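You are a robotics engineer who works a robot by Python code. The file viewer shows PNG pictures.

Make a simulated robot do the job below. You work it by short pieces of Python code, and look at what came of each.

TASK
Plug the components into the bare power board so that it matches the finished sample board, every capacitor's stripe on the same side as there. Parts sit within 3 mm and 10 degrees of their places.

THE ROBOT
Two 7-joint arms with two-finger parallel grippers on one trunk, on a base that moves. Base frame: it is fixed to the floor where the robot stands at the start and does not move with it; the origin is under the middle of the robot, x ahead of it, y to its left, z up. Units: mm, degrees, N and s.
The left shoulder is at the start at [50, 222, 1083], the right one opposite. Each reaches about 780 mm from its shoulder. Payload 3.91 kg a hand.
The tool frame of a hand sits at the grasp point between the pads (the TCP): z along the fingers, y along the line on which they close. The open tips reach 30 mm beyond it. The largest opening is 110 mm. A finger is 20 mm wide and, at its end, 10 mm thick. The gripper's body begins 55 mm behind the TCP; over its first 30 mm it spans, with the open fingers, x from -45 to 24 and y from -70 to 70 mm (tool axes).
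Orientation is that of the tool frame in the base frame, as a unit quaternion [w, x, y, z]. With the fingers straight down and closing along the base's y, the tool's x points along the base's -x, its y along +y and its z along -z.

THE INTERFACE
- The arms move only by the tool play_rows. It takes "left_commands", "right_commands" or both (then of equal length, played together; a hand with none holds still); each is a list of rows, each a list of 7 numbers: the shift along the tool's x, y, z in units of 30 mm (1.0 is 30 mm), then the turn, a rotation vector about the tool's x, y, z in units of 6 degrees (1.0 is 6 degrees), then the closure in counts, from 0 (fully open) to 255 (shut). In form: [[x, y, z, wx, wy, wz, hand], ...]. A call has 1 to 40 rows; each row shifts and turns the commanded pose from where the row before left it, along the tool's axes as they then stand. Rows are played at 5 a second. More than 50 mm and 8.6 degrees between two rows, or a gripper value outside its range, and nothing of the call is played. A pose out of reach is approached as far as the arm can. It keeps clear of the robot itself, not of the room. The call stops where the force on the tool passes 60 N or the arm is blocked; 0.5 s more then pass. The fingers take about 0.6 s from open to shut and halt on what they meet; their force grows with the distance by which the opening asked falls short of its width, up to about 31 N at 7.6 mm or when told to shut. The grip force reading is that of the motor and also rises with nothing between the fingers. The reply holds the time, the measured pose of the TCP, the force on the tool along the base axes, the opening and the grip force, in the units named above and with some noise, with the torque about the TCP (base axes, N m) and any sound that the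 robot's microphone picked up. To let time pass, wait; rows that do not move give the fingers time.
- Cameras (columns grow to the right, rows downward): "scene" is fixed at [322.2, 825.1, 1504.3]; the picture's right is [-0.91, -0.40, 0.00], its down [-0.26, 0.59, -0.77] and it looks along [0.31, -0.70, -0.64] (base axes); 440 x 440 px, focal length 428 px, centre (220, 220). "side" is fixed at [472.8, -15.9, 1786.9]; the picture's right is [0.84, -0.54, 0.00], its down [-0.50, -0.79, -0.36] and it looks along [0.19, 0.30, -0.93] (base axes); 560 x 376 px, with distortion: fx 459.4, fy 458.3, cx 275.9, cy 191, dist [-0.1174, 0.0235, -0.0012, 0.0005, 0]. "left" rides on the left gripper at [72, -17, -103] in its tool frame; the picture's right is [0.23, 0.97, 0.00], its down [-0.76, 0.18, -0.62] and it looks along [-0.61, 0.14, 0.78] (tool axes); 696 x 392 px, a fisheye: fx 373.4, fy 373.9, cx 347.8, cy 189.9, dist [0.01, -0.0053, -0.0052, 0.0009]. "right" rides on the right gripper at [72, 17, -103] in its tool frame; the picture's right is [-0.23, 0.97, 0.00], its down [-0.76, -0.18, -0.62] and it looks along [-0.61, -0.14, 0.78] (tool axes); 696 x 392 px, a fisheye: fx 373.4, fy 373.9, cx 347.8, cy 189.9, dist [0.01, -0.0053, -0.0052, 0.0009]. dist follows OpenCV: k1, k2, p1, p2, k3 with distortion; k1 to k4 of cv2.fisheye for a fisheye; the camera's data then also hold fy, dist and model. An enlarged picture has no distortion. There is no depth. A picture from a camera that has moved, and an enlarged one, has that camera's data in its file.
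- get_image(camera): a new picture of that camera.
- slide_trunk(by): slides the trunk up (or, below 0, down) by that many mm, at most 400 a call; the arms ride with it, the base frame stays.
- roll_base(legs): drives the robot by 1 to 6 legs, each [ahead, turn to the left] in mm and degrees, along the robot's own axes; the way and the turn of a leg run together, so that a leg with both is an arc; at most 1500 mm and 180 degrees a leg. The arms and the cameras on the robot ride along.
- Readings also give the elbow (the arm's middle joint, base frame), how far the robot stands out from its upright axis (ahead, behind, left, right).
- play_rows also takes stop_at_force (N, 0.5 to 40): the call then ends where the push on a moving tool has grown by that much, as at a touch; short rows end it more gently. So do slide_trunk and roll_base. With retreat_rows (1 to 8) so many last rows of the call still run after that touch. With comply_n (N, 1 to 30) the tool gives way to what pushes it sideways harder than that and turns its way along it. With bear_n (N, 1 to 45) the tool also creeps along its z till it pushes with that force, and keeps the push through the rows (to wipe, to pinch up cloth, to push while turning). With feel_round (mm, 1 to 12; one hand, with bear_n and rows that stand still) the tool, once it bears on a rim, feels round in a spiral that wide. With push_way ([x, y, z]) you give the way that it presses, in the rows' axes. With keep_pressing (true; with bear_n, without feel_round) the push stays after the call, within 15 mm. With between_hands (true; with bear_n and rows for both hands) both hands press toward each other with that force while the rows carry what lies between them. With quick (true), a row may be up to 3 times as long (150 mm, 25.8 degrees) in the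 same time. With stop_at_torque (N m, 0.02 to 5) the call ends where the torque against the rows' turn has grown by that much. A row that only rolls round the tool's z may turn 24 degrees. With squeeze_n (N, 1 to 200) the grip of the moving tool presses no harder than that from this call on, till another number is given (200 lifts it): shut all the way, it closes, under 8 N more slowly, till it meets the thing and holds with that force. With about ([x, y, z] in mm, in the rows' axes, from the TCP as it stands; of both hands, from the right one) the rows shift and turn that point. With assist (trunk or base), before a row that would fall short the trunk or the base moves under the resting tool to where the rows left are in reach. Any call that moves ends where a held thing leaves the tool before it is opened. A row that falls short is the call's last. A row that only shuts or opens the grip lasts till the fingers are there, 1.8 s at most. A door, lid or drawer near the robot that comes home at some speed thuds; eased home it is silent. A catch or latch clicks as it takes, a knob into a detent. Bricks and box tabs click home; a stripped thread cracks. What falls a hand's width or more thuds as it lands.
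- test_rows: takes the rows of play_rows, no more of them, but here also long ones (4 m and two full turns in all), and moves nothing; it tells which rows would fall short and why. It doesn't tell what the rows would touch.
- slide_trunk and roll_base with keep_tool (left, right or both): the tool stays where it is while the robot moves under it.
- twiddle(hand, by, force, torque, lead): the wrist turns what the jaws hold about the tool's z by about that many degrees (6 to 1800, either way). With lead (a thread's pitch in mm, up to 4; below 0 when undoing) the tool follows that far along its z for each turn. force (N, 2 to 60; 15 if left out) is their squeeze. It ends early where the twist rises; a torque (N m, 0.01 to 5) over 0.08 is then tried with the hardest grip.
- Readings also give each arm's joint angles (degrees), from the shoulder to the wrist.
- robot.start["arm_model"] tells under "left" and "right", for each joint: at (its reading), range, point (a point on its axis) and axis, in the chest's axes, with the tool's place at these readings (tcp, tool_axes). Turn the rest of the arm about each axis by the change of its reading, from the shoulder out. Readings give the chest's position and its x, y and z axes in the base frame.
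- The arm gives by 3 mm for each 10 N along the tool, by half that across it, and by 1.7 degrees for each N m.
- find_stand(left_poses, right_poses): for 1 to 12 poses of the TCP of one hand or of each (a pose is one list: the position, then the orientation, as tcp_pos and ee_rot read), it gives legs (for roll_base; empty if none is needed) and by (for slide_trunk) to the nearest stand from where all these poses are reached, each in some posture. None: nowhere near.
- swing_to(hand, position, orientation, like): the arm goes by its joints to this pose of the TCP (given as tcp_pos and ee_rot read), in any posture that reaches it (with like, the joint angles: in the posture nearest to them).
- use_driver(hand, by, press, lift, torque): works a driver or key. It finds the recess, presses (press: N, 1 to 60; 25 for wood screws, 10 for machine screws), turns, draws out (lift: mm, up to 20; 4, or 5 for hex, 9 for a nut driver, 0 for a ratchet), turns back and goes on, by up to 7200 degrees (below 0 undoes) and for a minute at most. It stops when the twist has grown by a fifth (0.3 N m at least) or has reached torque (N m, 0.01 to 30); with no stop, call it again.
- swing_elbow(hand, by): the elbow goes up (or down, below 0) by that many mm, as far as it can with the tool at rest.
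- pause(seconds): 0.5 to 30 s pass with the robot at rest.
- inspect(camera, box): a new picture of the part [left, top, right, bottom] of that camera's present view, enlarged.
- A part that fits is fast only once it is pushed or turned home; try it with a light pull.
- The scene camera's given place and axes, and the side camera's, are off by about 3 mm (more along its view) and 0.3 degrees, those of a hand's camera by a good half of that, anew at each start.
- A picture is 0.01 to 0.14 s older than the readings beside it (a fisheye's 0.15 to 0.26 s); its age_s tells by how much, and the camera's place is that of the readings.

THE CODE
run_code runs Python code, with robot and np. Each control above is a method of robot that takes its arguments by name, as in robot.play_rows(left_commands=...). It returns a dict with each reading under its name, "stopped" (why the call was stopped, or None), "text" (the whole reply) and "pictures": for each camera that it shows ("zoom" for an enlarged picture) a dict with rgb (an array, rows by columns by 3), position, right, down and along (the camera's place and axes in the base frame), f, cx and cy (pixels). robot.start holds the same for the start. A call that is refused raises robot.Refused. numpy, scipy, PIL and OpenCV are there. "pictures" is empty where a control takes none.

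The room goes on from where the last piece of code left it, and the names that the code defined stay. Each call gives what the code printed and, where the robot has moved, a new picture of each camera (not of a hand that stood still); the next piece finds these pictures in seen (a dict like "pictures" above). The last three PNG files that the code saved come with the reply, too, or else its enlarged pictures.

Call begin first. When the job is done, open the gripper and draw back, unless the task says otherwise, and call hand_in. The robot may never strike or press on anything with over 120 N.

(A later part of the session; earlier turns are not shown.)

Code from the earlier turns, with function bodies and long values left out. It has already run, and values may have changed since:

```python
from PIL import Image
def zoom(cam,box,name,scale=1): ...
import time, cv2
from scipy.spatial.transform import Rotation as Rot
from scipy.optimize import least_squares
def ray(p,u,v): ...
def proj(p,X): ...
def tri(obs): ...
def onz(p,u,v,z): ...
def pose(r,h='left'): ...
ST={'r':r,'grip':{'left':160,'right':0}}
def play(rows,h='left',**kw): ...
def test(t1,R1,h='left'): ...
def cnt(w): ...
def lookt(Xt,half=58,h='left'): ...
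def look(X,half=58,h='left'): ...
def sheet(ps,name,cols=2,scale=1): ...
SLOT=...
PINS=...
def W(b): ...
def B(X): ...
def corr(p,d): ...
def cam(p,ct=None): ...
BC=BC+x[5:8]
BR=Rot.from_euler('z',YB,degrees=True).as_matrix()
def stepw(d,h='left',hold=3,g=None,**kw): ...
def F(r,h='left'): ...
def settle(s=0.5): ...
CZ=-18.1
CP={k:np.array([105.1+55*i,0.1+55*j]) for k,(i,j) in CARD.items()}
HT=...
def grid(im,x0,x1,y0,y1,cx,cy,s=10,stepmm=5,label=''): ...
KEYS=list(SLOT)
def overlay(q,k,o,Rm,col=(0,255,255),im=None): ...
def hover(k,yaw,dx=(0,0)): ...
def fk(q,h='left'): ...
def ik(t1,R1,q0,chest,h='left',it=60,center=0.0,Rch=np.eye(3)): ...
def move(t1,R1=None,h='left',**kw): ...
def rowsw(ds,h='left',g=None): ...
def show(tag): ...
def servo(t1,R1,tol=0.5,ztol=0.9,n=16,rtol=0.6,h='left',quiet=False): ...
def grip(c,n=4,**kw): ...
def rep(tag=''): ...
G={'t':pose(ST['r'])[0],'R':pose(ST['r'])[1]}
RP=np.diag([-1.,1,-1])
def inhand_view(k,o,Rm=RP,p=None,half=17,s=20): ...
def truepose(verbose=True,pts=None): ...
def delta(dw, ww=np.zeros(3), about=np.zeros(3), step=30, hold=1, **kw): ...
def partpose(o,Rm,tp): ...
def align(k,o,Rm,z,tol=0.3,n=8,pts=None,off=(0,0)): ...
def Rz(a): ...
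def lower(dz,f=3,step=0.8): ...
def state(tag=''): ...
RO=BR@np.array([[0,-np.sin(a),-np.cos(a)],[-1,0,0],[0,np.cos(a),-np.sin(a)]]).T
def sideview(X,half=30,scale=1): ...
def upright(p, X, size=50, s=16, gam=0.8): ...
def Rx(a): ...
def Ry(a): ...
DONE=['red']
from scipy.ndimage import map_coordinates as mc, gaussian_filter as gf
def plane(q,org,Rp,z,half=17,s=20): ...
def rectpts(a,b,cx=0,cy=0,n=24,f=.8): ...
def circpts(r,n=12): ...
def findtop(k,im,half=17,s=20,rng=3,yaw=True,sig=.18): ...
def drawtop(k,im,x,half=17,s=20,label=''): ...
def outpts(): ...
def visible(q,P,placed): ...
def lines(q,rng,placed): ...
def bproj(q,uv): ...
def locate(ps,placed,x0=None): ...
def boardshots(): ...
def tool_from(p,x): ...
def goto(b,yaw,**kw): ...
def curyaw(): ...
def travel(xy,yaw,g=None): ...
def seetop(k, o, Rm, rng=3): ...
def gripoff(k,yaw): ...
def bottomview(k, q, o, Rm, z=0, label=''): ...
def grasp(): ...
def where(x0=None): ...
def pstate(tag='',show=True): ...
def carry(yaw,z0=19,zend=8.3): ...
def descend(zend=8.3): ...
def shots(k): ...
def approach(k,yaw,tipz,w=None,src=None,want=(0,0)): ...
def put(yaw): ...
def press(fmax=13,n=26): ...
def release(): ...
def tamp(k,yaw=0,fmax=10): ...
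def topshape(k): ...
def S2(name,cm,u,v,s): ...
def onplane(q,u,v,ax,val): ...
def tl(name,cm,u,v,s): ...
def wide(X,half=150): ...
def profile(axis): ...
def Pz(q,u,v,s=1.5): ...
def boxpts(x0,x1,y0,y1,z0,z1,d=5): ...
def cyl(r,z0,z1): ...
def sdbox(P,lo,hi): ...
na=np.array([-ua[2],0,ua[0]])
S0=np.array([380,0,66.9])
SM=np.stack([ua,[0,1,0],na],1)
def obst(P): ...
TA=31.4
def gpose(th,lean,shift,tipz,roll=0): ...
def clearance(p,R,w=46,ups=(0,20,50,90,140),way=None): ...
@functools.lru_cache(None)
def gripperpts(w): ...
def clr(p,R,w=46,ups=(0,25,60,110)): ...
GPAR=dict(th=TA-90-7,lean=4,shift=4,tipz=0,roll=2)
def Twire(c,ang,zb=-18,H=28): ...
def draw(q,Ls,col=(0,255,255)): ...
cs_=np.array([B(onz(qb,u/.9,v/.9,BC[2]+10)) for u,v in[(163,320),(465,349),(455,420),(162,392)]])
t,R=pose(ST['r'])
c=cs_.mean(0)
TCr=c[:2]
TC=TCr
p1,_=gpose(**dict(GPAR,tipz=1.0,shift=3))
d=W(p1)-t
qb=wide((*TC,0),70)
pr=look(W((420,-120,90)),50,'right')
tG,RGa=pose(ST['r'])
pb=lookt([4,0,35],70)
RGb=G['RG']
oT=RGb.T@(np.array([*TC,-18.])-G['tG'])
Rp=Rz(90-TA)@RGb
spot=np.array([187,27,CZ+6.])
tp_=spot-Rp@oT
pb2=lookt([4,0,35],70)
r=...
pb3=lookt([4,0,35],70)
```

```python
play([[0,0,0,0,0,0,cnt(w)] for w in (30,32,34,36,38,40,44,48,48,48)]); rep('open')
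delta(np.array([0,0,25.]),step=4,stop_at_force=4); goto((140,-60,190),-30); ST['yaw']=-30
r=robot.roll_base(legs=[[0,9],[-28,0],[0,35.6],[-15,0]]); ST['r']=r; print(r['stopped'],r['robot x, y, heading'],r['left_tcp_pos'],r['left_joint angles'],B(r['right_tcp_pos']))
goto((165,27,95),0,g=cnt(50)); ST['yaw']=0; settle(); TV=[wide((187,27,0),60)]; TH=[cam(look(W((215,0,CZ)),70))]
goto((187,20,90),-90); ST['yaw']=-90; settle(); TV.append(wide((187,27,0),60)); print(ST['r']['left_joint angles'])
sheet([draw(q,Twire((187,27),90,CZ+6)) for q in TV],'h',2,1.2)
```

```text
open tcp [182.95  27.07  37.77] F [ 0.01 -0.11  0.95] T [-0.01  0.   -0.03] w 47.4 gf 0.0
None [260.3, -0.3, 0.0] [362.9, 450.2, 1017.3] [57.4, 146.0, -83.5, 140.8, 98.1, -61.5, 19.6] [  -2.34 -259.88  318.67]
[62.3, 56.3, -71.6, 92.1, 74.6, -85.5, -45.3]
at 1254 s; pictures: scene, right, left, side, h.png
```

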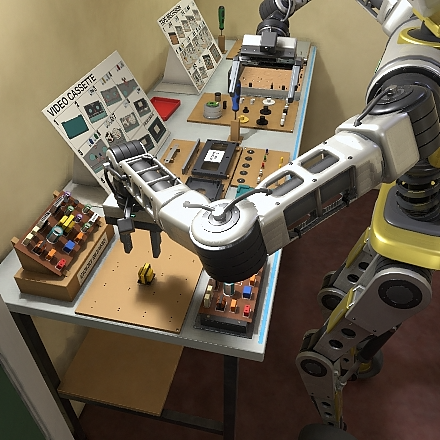

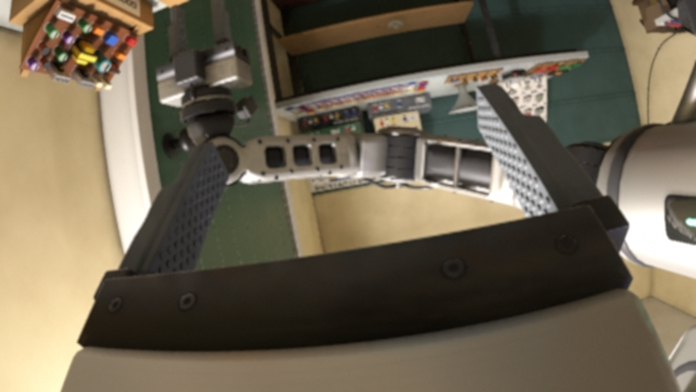

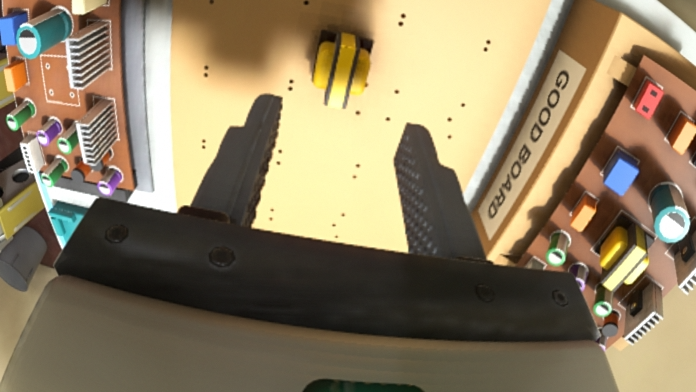

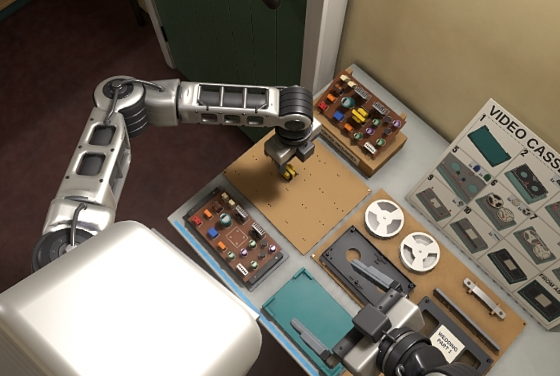

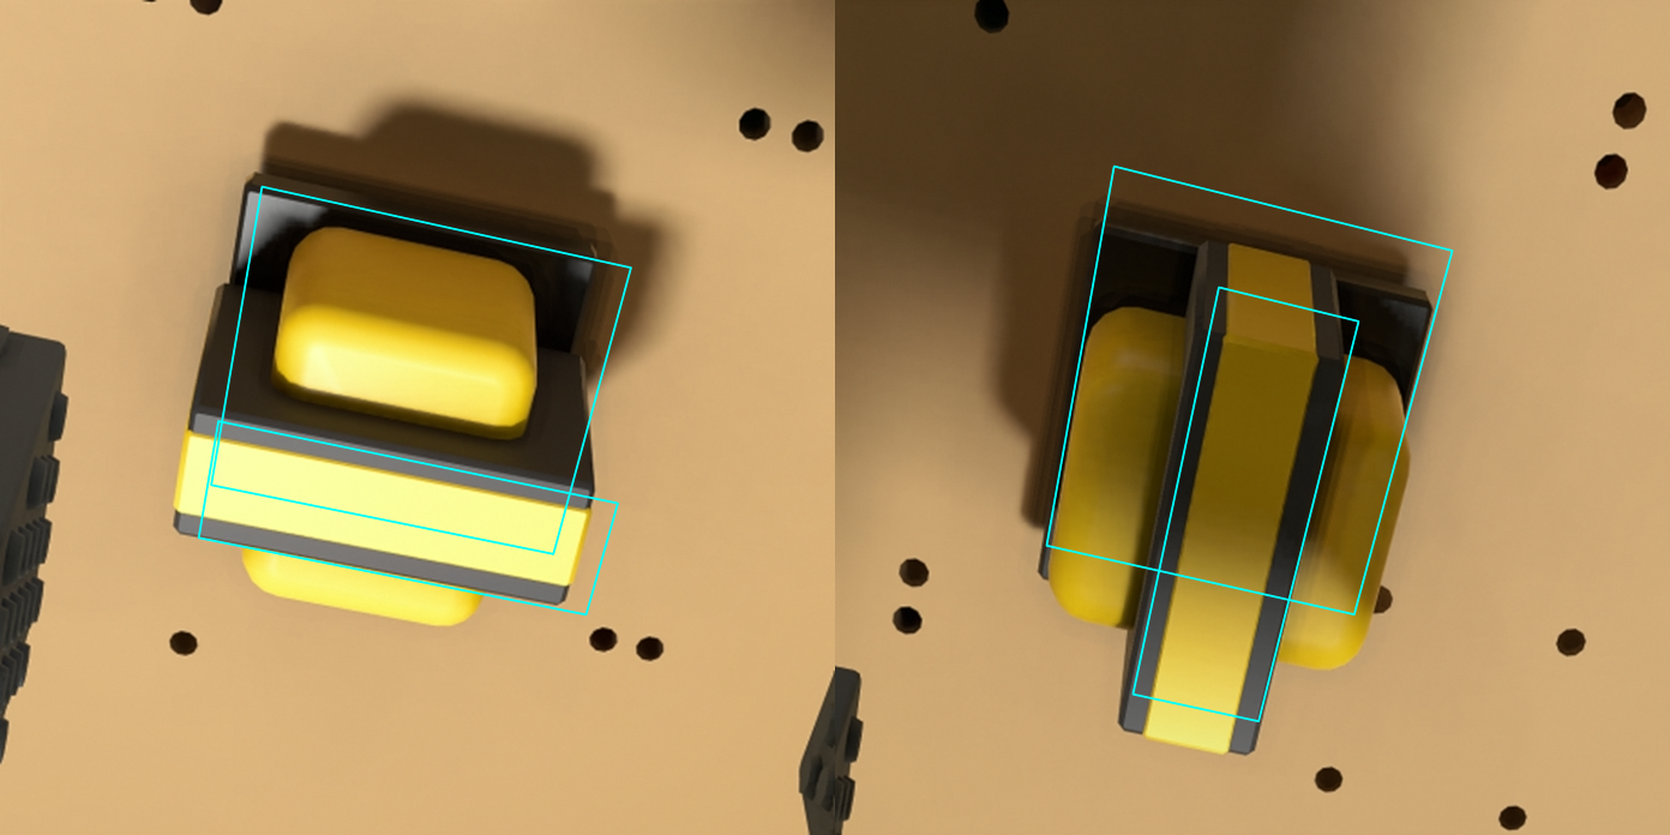

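```python
CH=np.array([[CP[k][0]+a,CP[k][1]+b,CZ] for k in CP for a,b in PINS[k]]+[[215.1+a,.1+b,CZ] for a,b in PINS['T']])
def cardfix(qs,show=True):
    obs=[]
    for q in qs:
        uv=proj(q,W(CH)); n=q['rgb'].shape[0]
        g=gf(q['rgb'].astype(float).mean(-1),1.2); bg=cv2.medianBlur(q['rgb'],61).astype(float).mean(-1); m=(g<bg*.55).astype(np.uint8)
        nl,lab,st,ce=cv2.connectedComponentsWithStats(m)
        for i in range(1,nl):
            X=B(onz(q,*ce[i],BC[2]+CZ)); d=np.linalg.norm(CH-X,axis=1); j=d.argmin(); rpx=1.3*q['f']/np.linalg.norm(W(X)-q['position'])
            x0,y0,w_,h_,a=st[i]
            if d[j]<2.4 and .55<a/(np.pi*rpx**2)<1.5 and a/(w_*h_)>.68 and .7<w_/h_<1.4 and x0>1 and y0>1 and x0+w_<n-1 and y0+h_<n-1: obs.append((q,ce[i],j))
    def sh(q,x): return dict(q,position=q['position']+x)
    s=least_squares(lambda x:np.concatenate([(B(onz(sh(q,x),*uv,BC[2]+CZ))-CH[j])[:2] for q,uv,j in obs]+[x*.03]),np.zeros(3),loss='soft_l1',f_scale=.1)
    if show: print('card fix',len(obs),s.x@BR,np.std(s.fun[:-3]).round(2))
    return s.x
TF=[dict(q,position=q['position']+cardfix([q])) for q in TV]
tc=[]
for a,b in [((190,433),(1145,735)),((587,510),(1224,337)),((571,585),(1314,355)),((176,509),(1228,752))]:
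    X,e=tri([Pz(TF[0],*a,1.2),Pz(TF[1],b[0]-835,b[1],1.2)]); tc.append(B(X)); print(B(X),e)
tc=np.array(tc); cT=tc.mean(0); e=tc[1]-tc[0]+tc[2]-tc[3]; print(cT,np.degrees(np.arctan2(e[1],e[0])))
def onb(q,u,v,ax,val):
    o_,d_=ray(q,u,v); o_=B(o_); d_=d_@BR; return o_+d_*(val-o_[ax])/d_[ax]
print('coil top',onb(*Pz(TF[0],400,418,1.2),0,cT[0]-5.5),'base near bottom',onb(*Pz(TF[0],420,207,1.2),0,cT[0]-15),'core foot',onb(*Pz(TF[0],228,285,1.2),0,cT[0]-5.5))
print('coil sides',onb(*Pz(TF[1],1062-835,470,1.2),2,CZ+6+17),onb(*Pz(TF[1],1398-835,530,1.2),2,CZ+6+17))
```

```text
card fix 5 [1.19 0.2  0.37] 0.03
card fix 5 [0.3  0.65 0.38] 0.07
[183.41   8.11  18.12] [0.07, 0.07]
[182.96  41.61  18.06] [0.07, 0.07]
[189.96  41.96  18.4 ] [0.08, 0.08]
[190.71   7.97  17.72] [0.06, 0.06]
[186.76  24.91  18.07] 91.02851553715723
coil top [181.26  25.08  11.78] base near bottom [171.76  24.33 -11.28] core foot [181.26   8.78  -7.82]
coil sides [172.58  24.04   4.9 ] [201.79  25.48   4.9 ]
at 1254 s; pictures: none, as the robot has not moved
```

```python
_ts2=topshape
def topshape(k):
    if k=='T': return rectpts(3.55,16.8)
    return _ts2(k)
HT['T']=30.1; CZ0=CZ; CZ=CZ0+6
try: approach('T',-89,8,w=29,src=cT[:2].copy())
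finally: CZ=CZ0
print(G['o0'],G['yawA'])
sheet([drawtop('T',plane(G['qA'],G['o0'],G['Rm0'],HT['T'],24,14),np.array([0,0,G['yawA']]),24,14,'top'),G['qA']],'h',2,.9)
```

```text
hover [-0.78 -0.2  64.08] 1.1
[[-0.0, -0.6], [-0.0, -0.6], [-0.4, 0.4], [0.0, 0.3], [0.0, 0.3], [0.0, 0.3], [0.1, -0.1]]
ready tcp [186.46  23.56  25.87] F [ 0.02 -0.14 -0.36] T [ 0.   -0.03  0.  ] w 41.0 gf 0.1
[ 0.1   0.07 38.01] 0.7900562943704678
at 1269 s; pictures: scene, left, side, h.png
```

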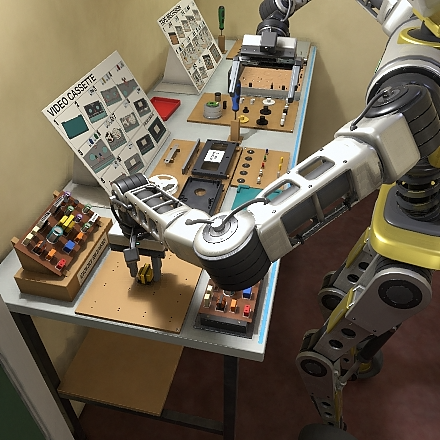

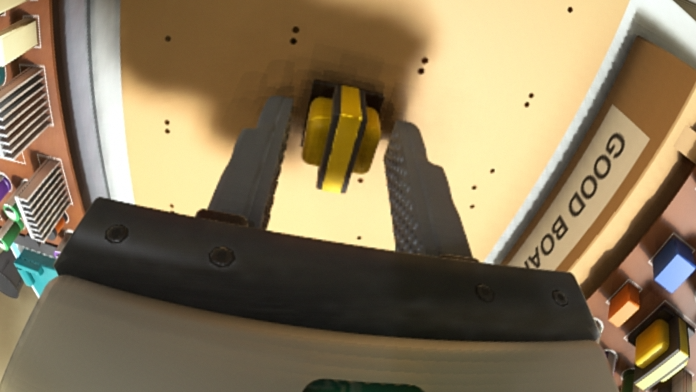

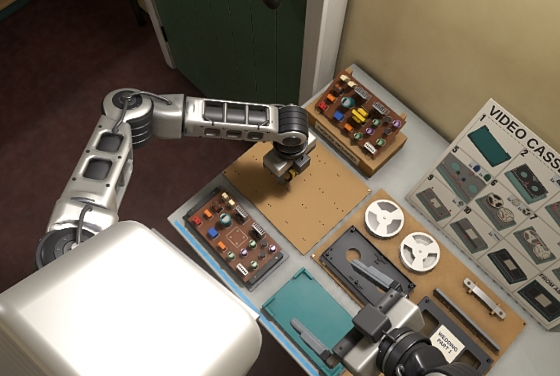

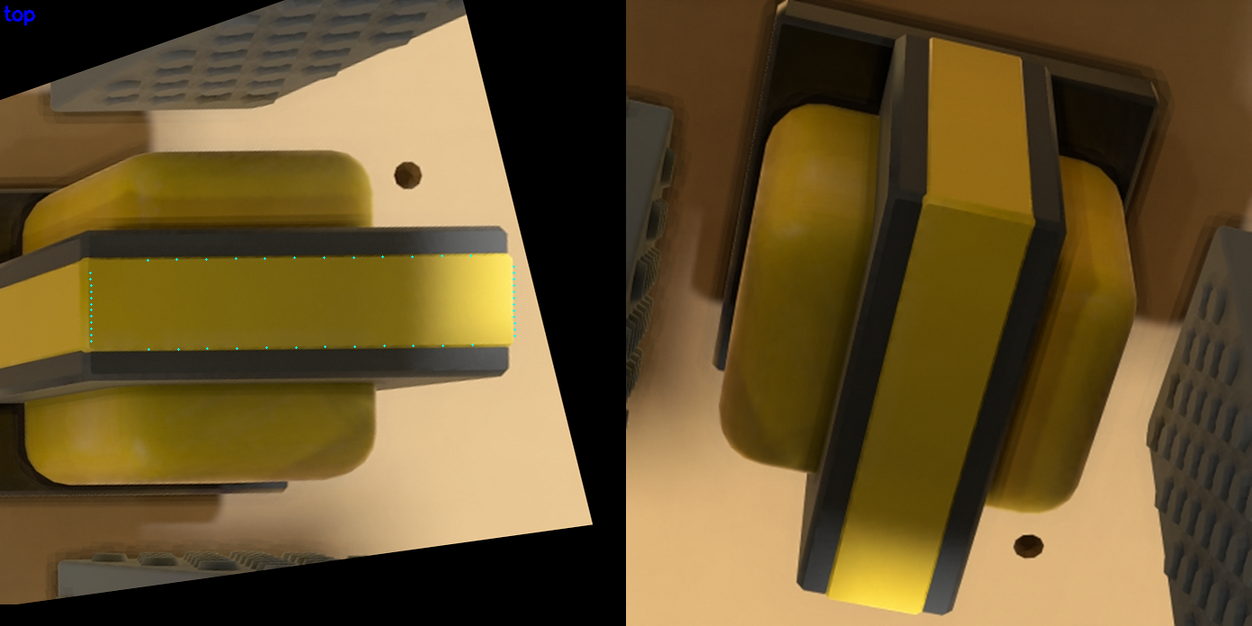

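```python
qs=[cam(p) for p in boardshots()]; dx=cardfix(qs); t,R=pose(ST['r']); zt=B(t+dx)[2]-(CZ+6); print('true bottom z in tool',zt, 'centre in tool',R.T@(W((*cT[:2],CZ+6))-t-dx))
grasp()
G['Rm']=G['Rm']@Rz(G['yawA']); print(G['o'],np.degrees(Rot.from_matrix(G['Rm0'].T@G['Rm']).as_rotvec()))
def big(q,z): 
    im=plane(q,G['o0'],RP,z,22,15); return grid(np.clip((im/255.)**.6*255,0,255).astype(np.uint8),-22,22,-22,22,0,0,15)
sheet([big(G['qA'],0),big(G['qB'],0)],'h',2,1)
```

```text
card fix 15 [ 0.22  0.59 -0.32] 0.04
true bottom z in tool 37.64644755624383 centre in tool [ 0.73 -0.07 37.65]
shut tcp [186.88  24.7   24.47] F [0.03 0.18 0.05] T [ 0.01 -0.01 -0.01] w 27.2 gf 31.1
lifted tcp [187.17  24.64  58.47] F [ 0.15  0.05 -0.58] T [-0.02  0.04 -0.02] w 27.2 gf 31.3
in hand [ 0.04  0.02 38.01] 1.3 change [-0.07 -0.05  0.  ] 0.5
[ 0.04  0.02 38.01] [0.   0.   1.29]
at 1275 s; pictures: scene, left, side, h.png
```

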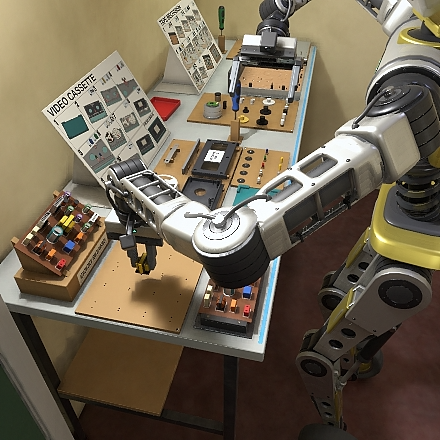

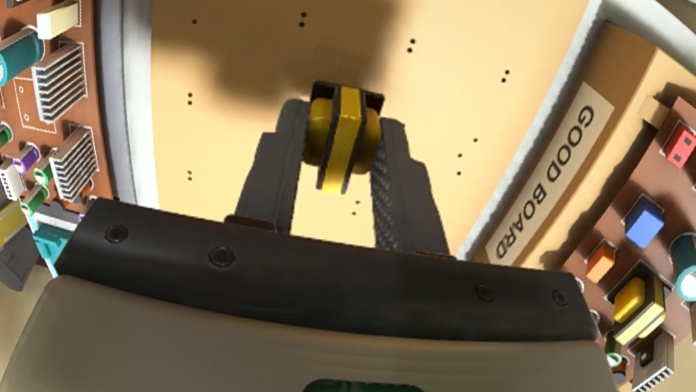

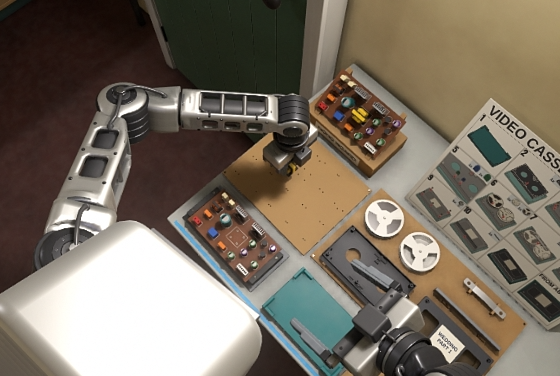

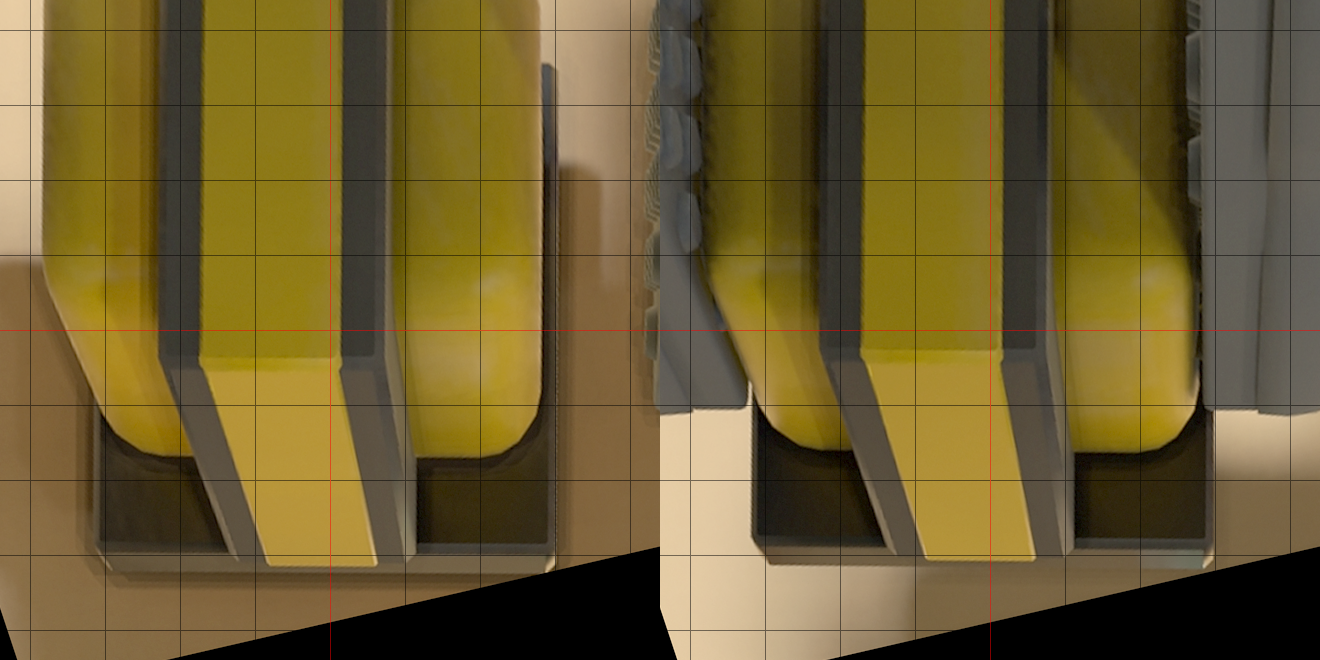

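```python
G['o']=np.array([0.2,0.1,37.4]); G['Rm']=G['Rm0']@Rz(0.45); G['w']=28.3
move(W((0,-225,130)),RO,h='right',step=15)
carry(-89.5)
sheet([upright(sideview(W((0,-10,20)),60),W((0,-10,20)),90,8),lookt([0,0,38],100)],'h',2,.9)
```

```text
high pins/bottom [-0.37  0.86 41.64] w [-0.6 -0.2 -0.1] F [ 0.3 -0.2 -0.8] (2, 141)
down pins/bottom [ 0.11 -0.7  20.1 ] w [-0.   0.  -0.2] F [ 0.1 -0.3 -0.5] (1, 139)
down pins/bottom [ 0.21 -0.09 16.75] w [-0.   0.  -0.2] F [-0.1  0.1 -0.2] (0, 132)
down pins/bottom [ 0.35 -0.22 12.74] w [-0.1  0.  -0.2] F [-0.2 -0.3 -0.5] (0, 126)
down pins/bottom [ 0.6  -0.18  9.33] w [-0.1  0.  -0.2] F [ 0.3 -0.  -0.4] (0, 129)
down pins/bottom [-0.39 -0.45  8.19] w [-0.2 -0.  -0.2] F [-0.1  0.2 -1. ] (0, 127)
down pins/bottom [0.61 0.58 8.63] w [-0.1  0.  -0.2] F [ 0.1 -0.2 -0.6] (0, 127)
down pins/bottom [ 0.03 -0.02  7.6 ] w [-0.2 -0.  -0.2] F [ 0.3  0.2 -0.9] (0, 124)
at 1295 s; pictures: scene, right, left, side, h.png
```

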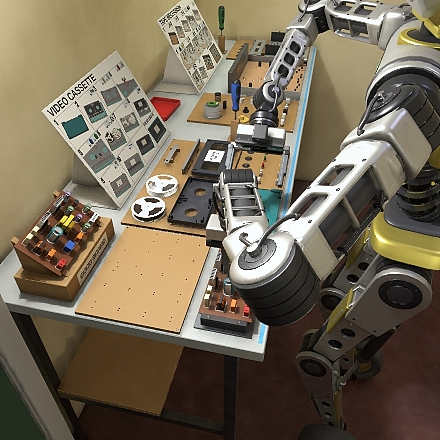

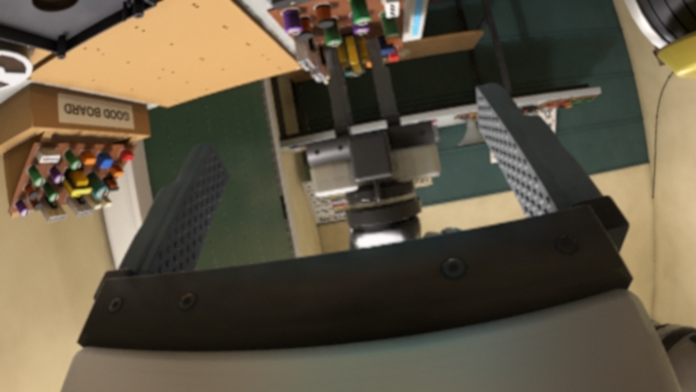

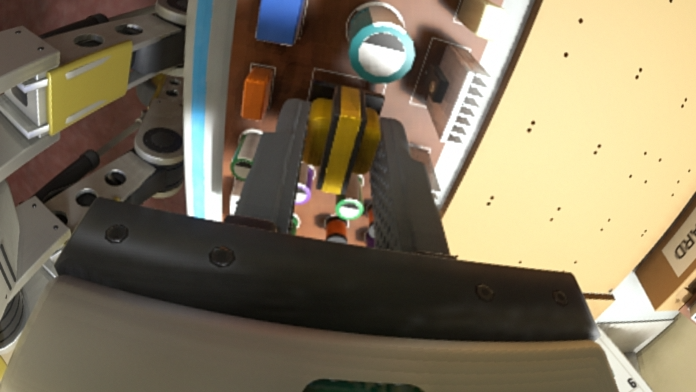

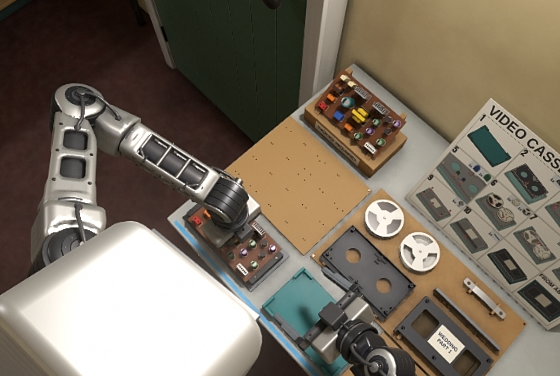

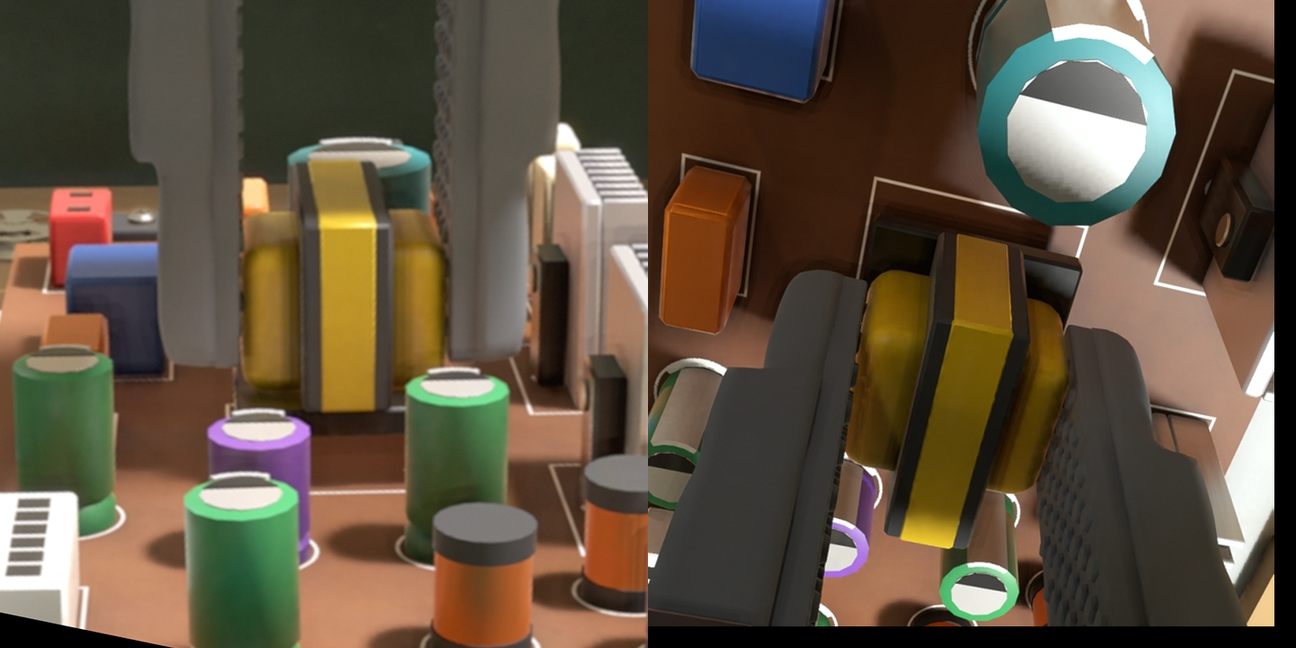

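```python
ok,b,f=press()
if ok:
    sheet(release(),'p',2,.7); print(len(DONE))
```

```text
['heard: snap']
(0.0 -0.0 6.8|0.7) (0.0 -0.0 6.0|1.4) (0.0 -0.0 5.7|1.9) (0.0 -0.0 5.5|2.8) (0.0 -0.0 4.9|4.0) (0.0 -0.0 3.8|5.2) (0.1 -0.0 3.2|6.4) (0.1 -0.0 3.0|7.1) (0.1 -0.0 1.1|6.1)* (0.1 -0.0 0.3|6.5) (0.1 -0.0 0.3|7.8) (0.1 -0.0 0.3|10.8)
SNAP F [-0.98  1.39 10.76]
pull pins/bottom [ 0.06 -0.04  0.32] w [-0.2 -0.1 -0.2] F [ 2.3  0.4 -3.4] (0, 126)
opened tcp [ -1.41 -10.81  36.87] F [ 0.18  0.19 -0.22] T [0.01 0.01 0.03] w 31.8 gf 0.0
placed T [0. 0. 0.]
19
at 1316 s; pictures: scene, left, side, p.png
```

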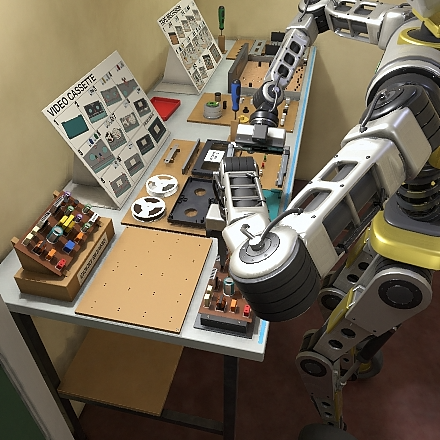

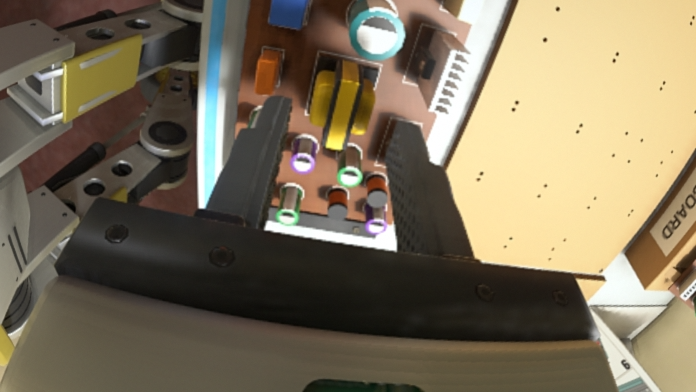

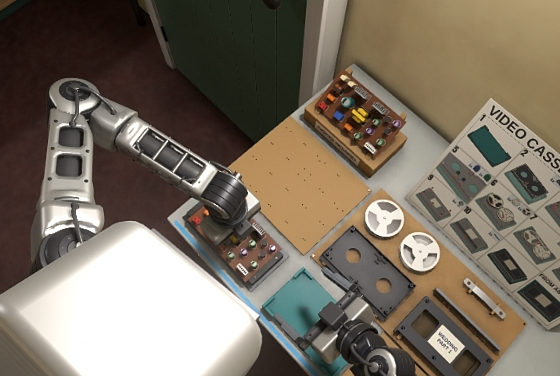

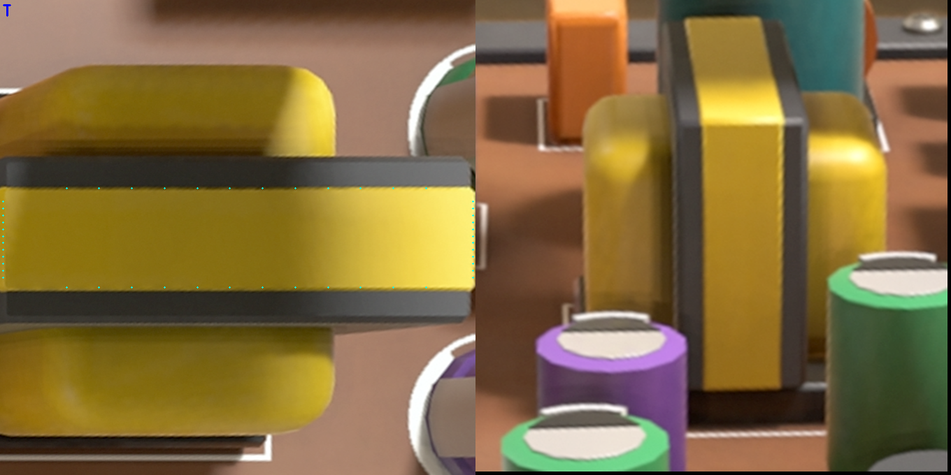

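```python
move(W((0,-280,320)),RO,h='right',step=20)
travel((20,0),0,g=0); goto((25,10,170),0); settle()
ps=boardshots(); x,nh,nl=locate(ps,DONE); print(nh,nl)
for k in KEYS:
    q=corr(cam(look(W((*SLOT[k],HT[k]/2)),45)),x); print(k,findtop(k,plane(q,W(SLOT[k]),BR,HT[k]),rng=2.1).round(1),end='; ')
qF=corr(cam(look(W((0,0,10)),140)),x)
def flat(q,org,M,z,s=6):
    xs=np.arange(66,-66,-1/s); ys=np.arange(108,-108,-1/s); Y,X=np.meshgrid(ys,xs)
    uv=proj(q,W(org+np.stack([X,Y,np.full_like(X,z)],-1)@M.T)).astype(np.float32); return cv2.remap(q['rgb'],uv[...,0],uv[...,1],cv2.INTER_CUBIC)
imF=flat(qF,np.zeros(3),np.eye(3),16)
goto((290,10,220),0); settle()
qS=cam(look(W(S0+10*na),150)); imS=flat(qS,S0,SM,16)
sheet([imF,imS],'cmp',1,1)
```

```text
0 214
red [-2.1 -2.1  0. ]; orA [ 0.  -0.4  0.4]; choke [0.3 0.  0. ]; crA [-0.7  0.   4.9]; crB [-0.6  0.4  4.6]; hsA [-0.1  0.1 -0. ]; hsB [ 0.   0.  -0.1]; teal [ 0.  -0.2  0. ]; blue [-2.1 -2.1  0. ]; orB [-2.1 -2.1  0. ]; T [0.1 0.1 0.1]; g1 [-2.1 -2.1  0. ]; p1 [-2.1 -2.1  0. ]; g2 [0.  0.3 0. ]; i1 [ 0.  -0.2  0. ]; p2 [-0.  -0.4  0. ]; i2 [ 0.3 -0.2  0. ]; g3 [-2.1 -2.1  0. ]; white [-2.1 -2.1  0. ];
at 1326 s; pictures: scene, right, left, side, cmp.png
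```

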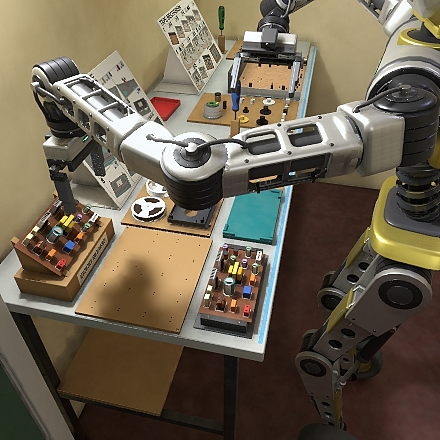

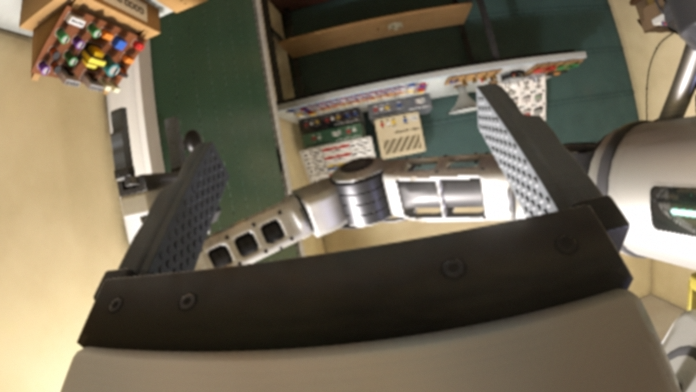

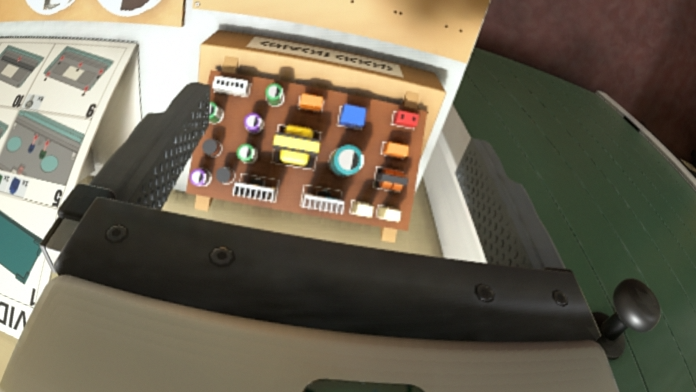

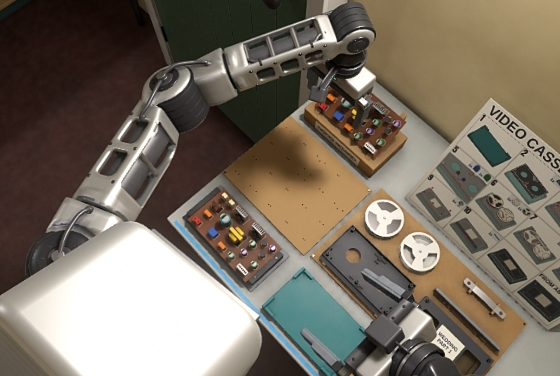

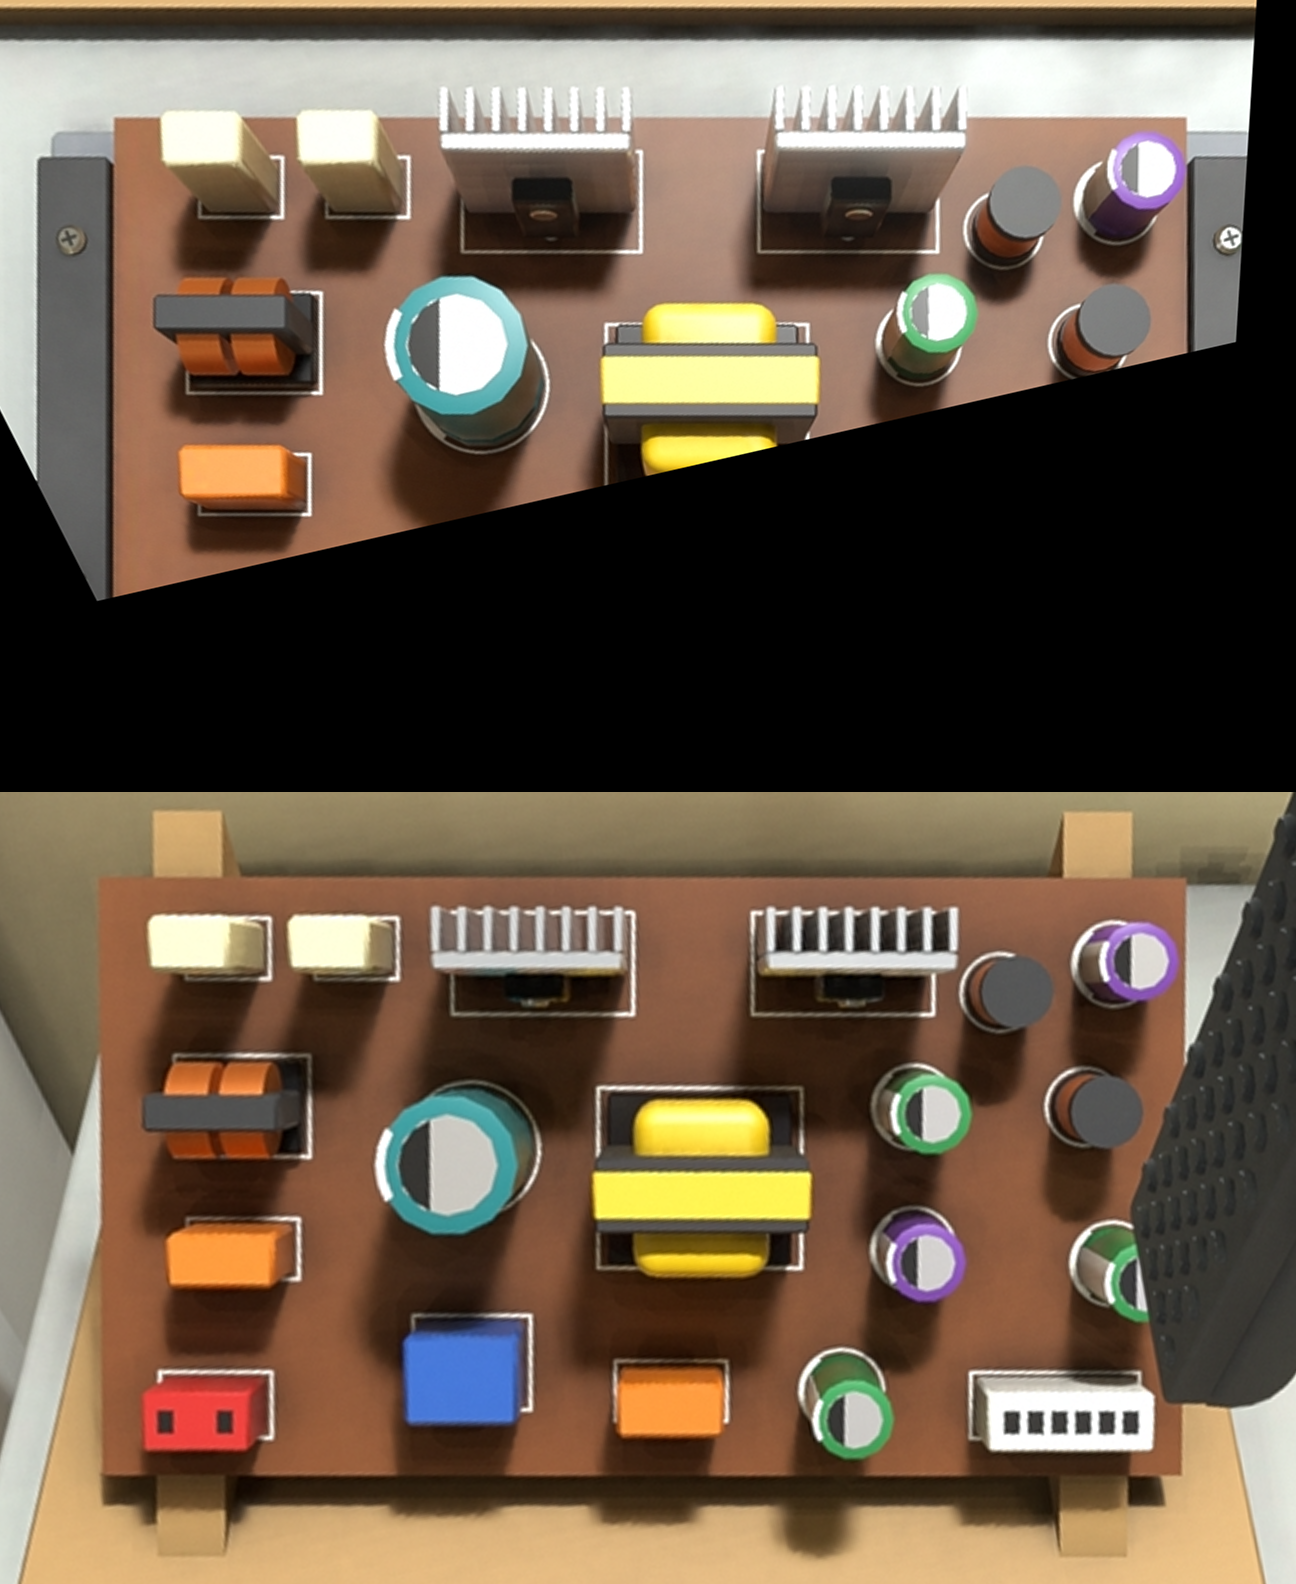

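```python
goto((150,10,200),-90); goto((-5,0,140),-180); ST['yaw']=-180; settle()
ps=boardshots(); x,nh,nl=locate(ps,DONE); print(nh,nl)
for k in ('red','blue','orB','g1','p1','g3','white'):
    q=corr(cam(look(W((*SLOT[k],HT[k]/2)),45)),x); print(k,findtop(k,plane(q,W(SLOT[k]),BR,HT[k]),rng=2.1).round(1),end='; ')
goto((20,60,230),-90); goto((0,170,280),0); ST['yaw']=0
r=robot.roll_base(legs=[[-150,0]]); ST['r']=r; print(r['stopped'],r['left_tcp_pos'],r['right_tcp_pos'],r['left_width'],r['right_width'])
a=zoom('side',[180,185,290,290],'e1',1); b=zoom('scene',[190,232,280,342],'e2',1)
sheet([np.array(Image.fromarray(a['rgb']).resize((1120,750),Image.LANCZOS)),np.array(Image.fromarray(b['rgb']).resize((750,750),Image.LANCZOS))],'fin',2,.85)
```

```text
0 277
red [ 0.4 -0.4 -0.3]; blue [-0.1  0.1  1.4]; orB [-0.2 -0.1  1.2]; g1 [ 0.  -0.5  0. ]; p1 [-0.  -0.6  0. ]; g3 [-0.4 -0.6  0. ]; white [-0.1 -0.7  0. ]; None [358.8, 429.2, 1104.9] [443.0, -11.9, 1147.2] 110.1 110.0
e1 3.53 times; it has an f, cx and cy of its own (375, 560, 3)
e2 4.00 times; it has an f, cx and cy of its own (440, 440, 3)
at 1340 s; pictures: scene, right, left, side, e1.png, e2.png, fin.png
```

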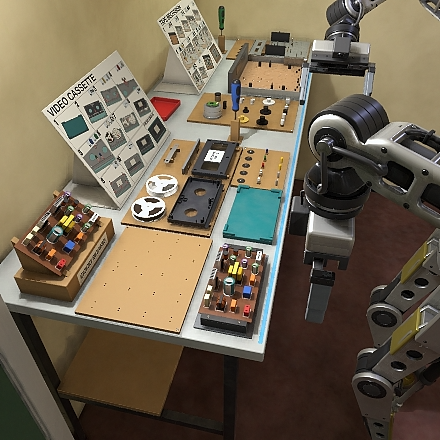

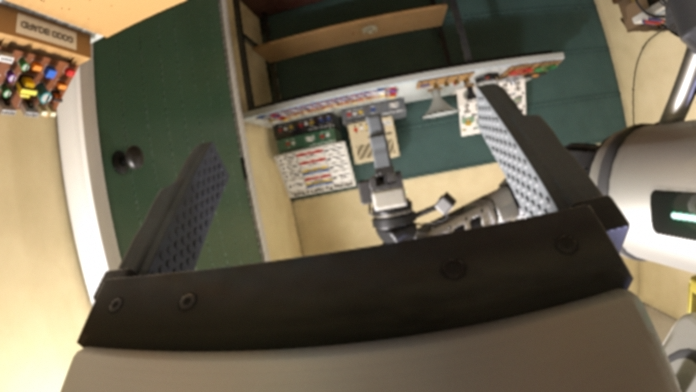

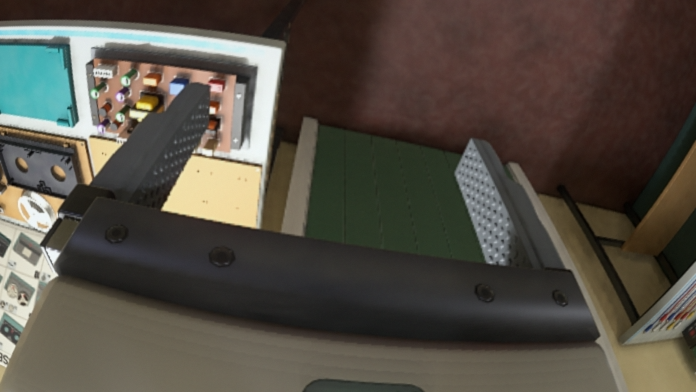

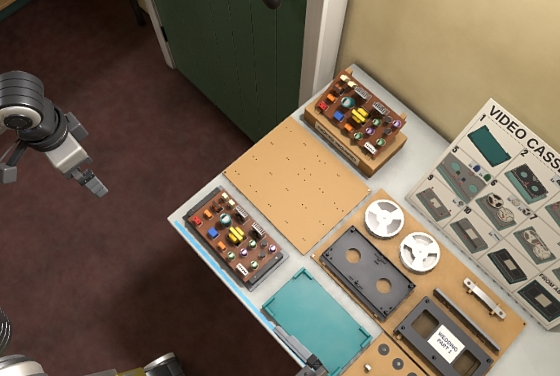

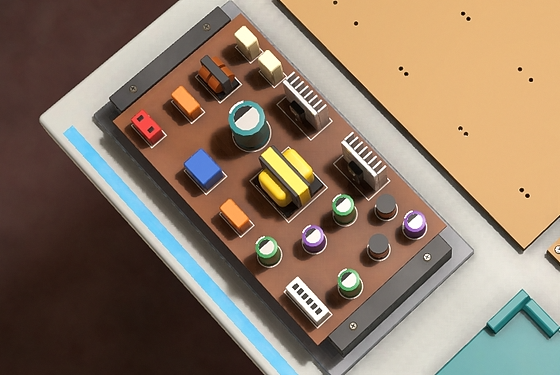

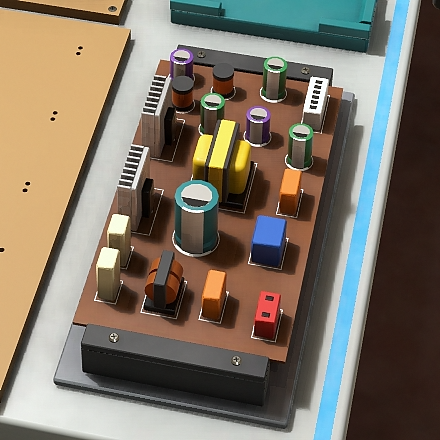

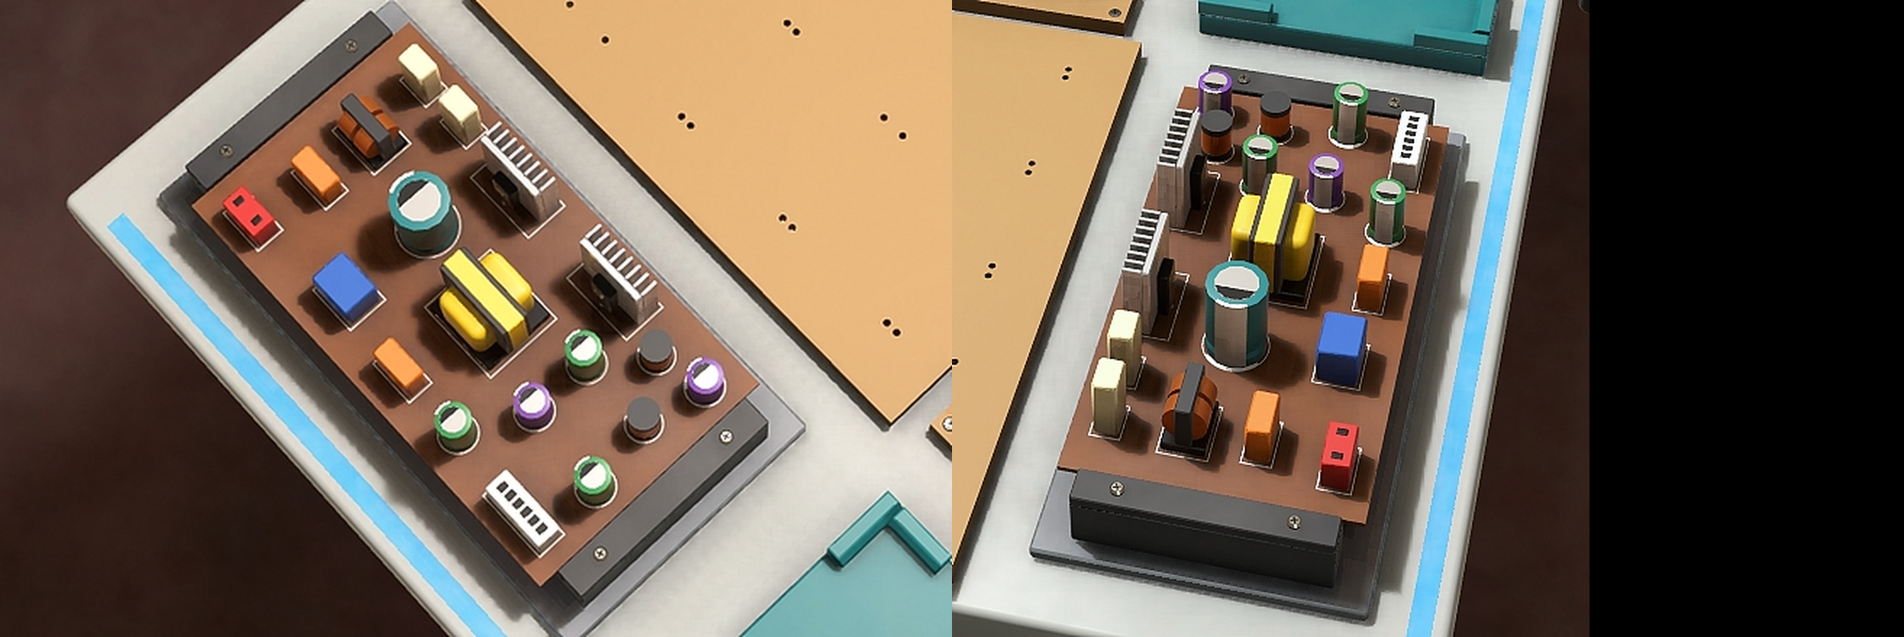

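Request:
hand_in()

```text
Handed in.
```

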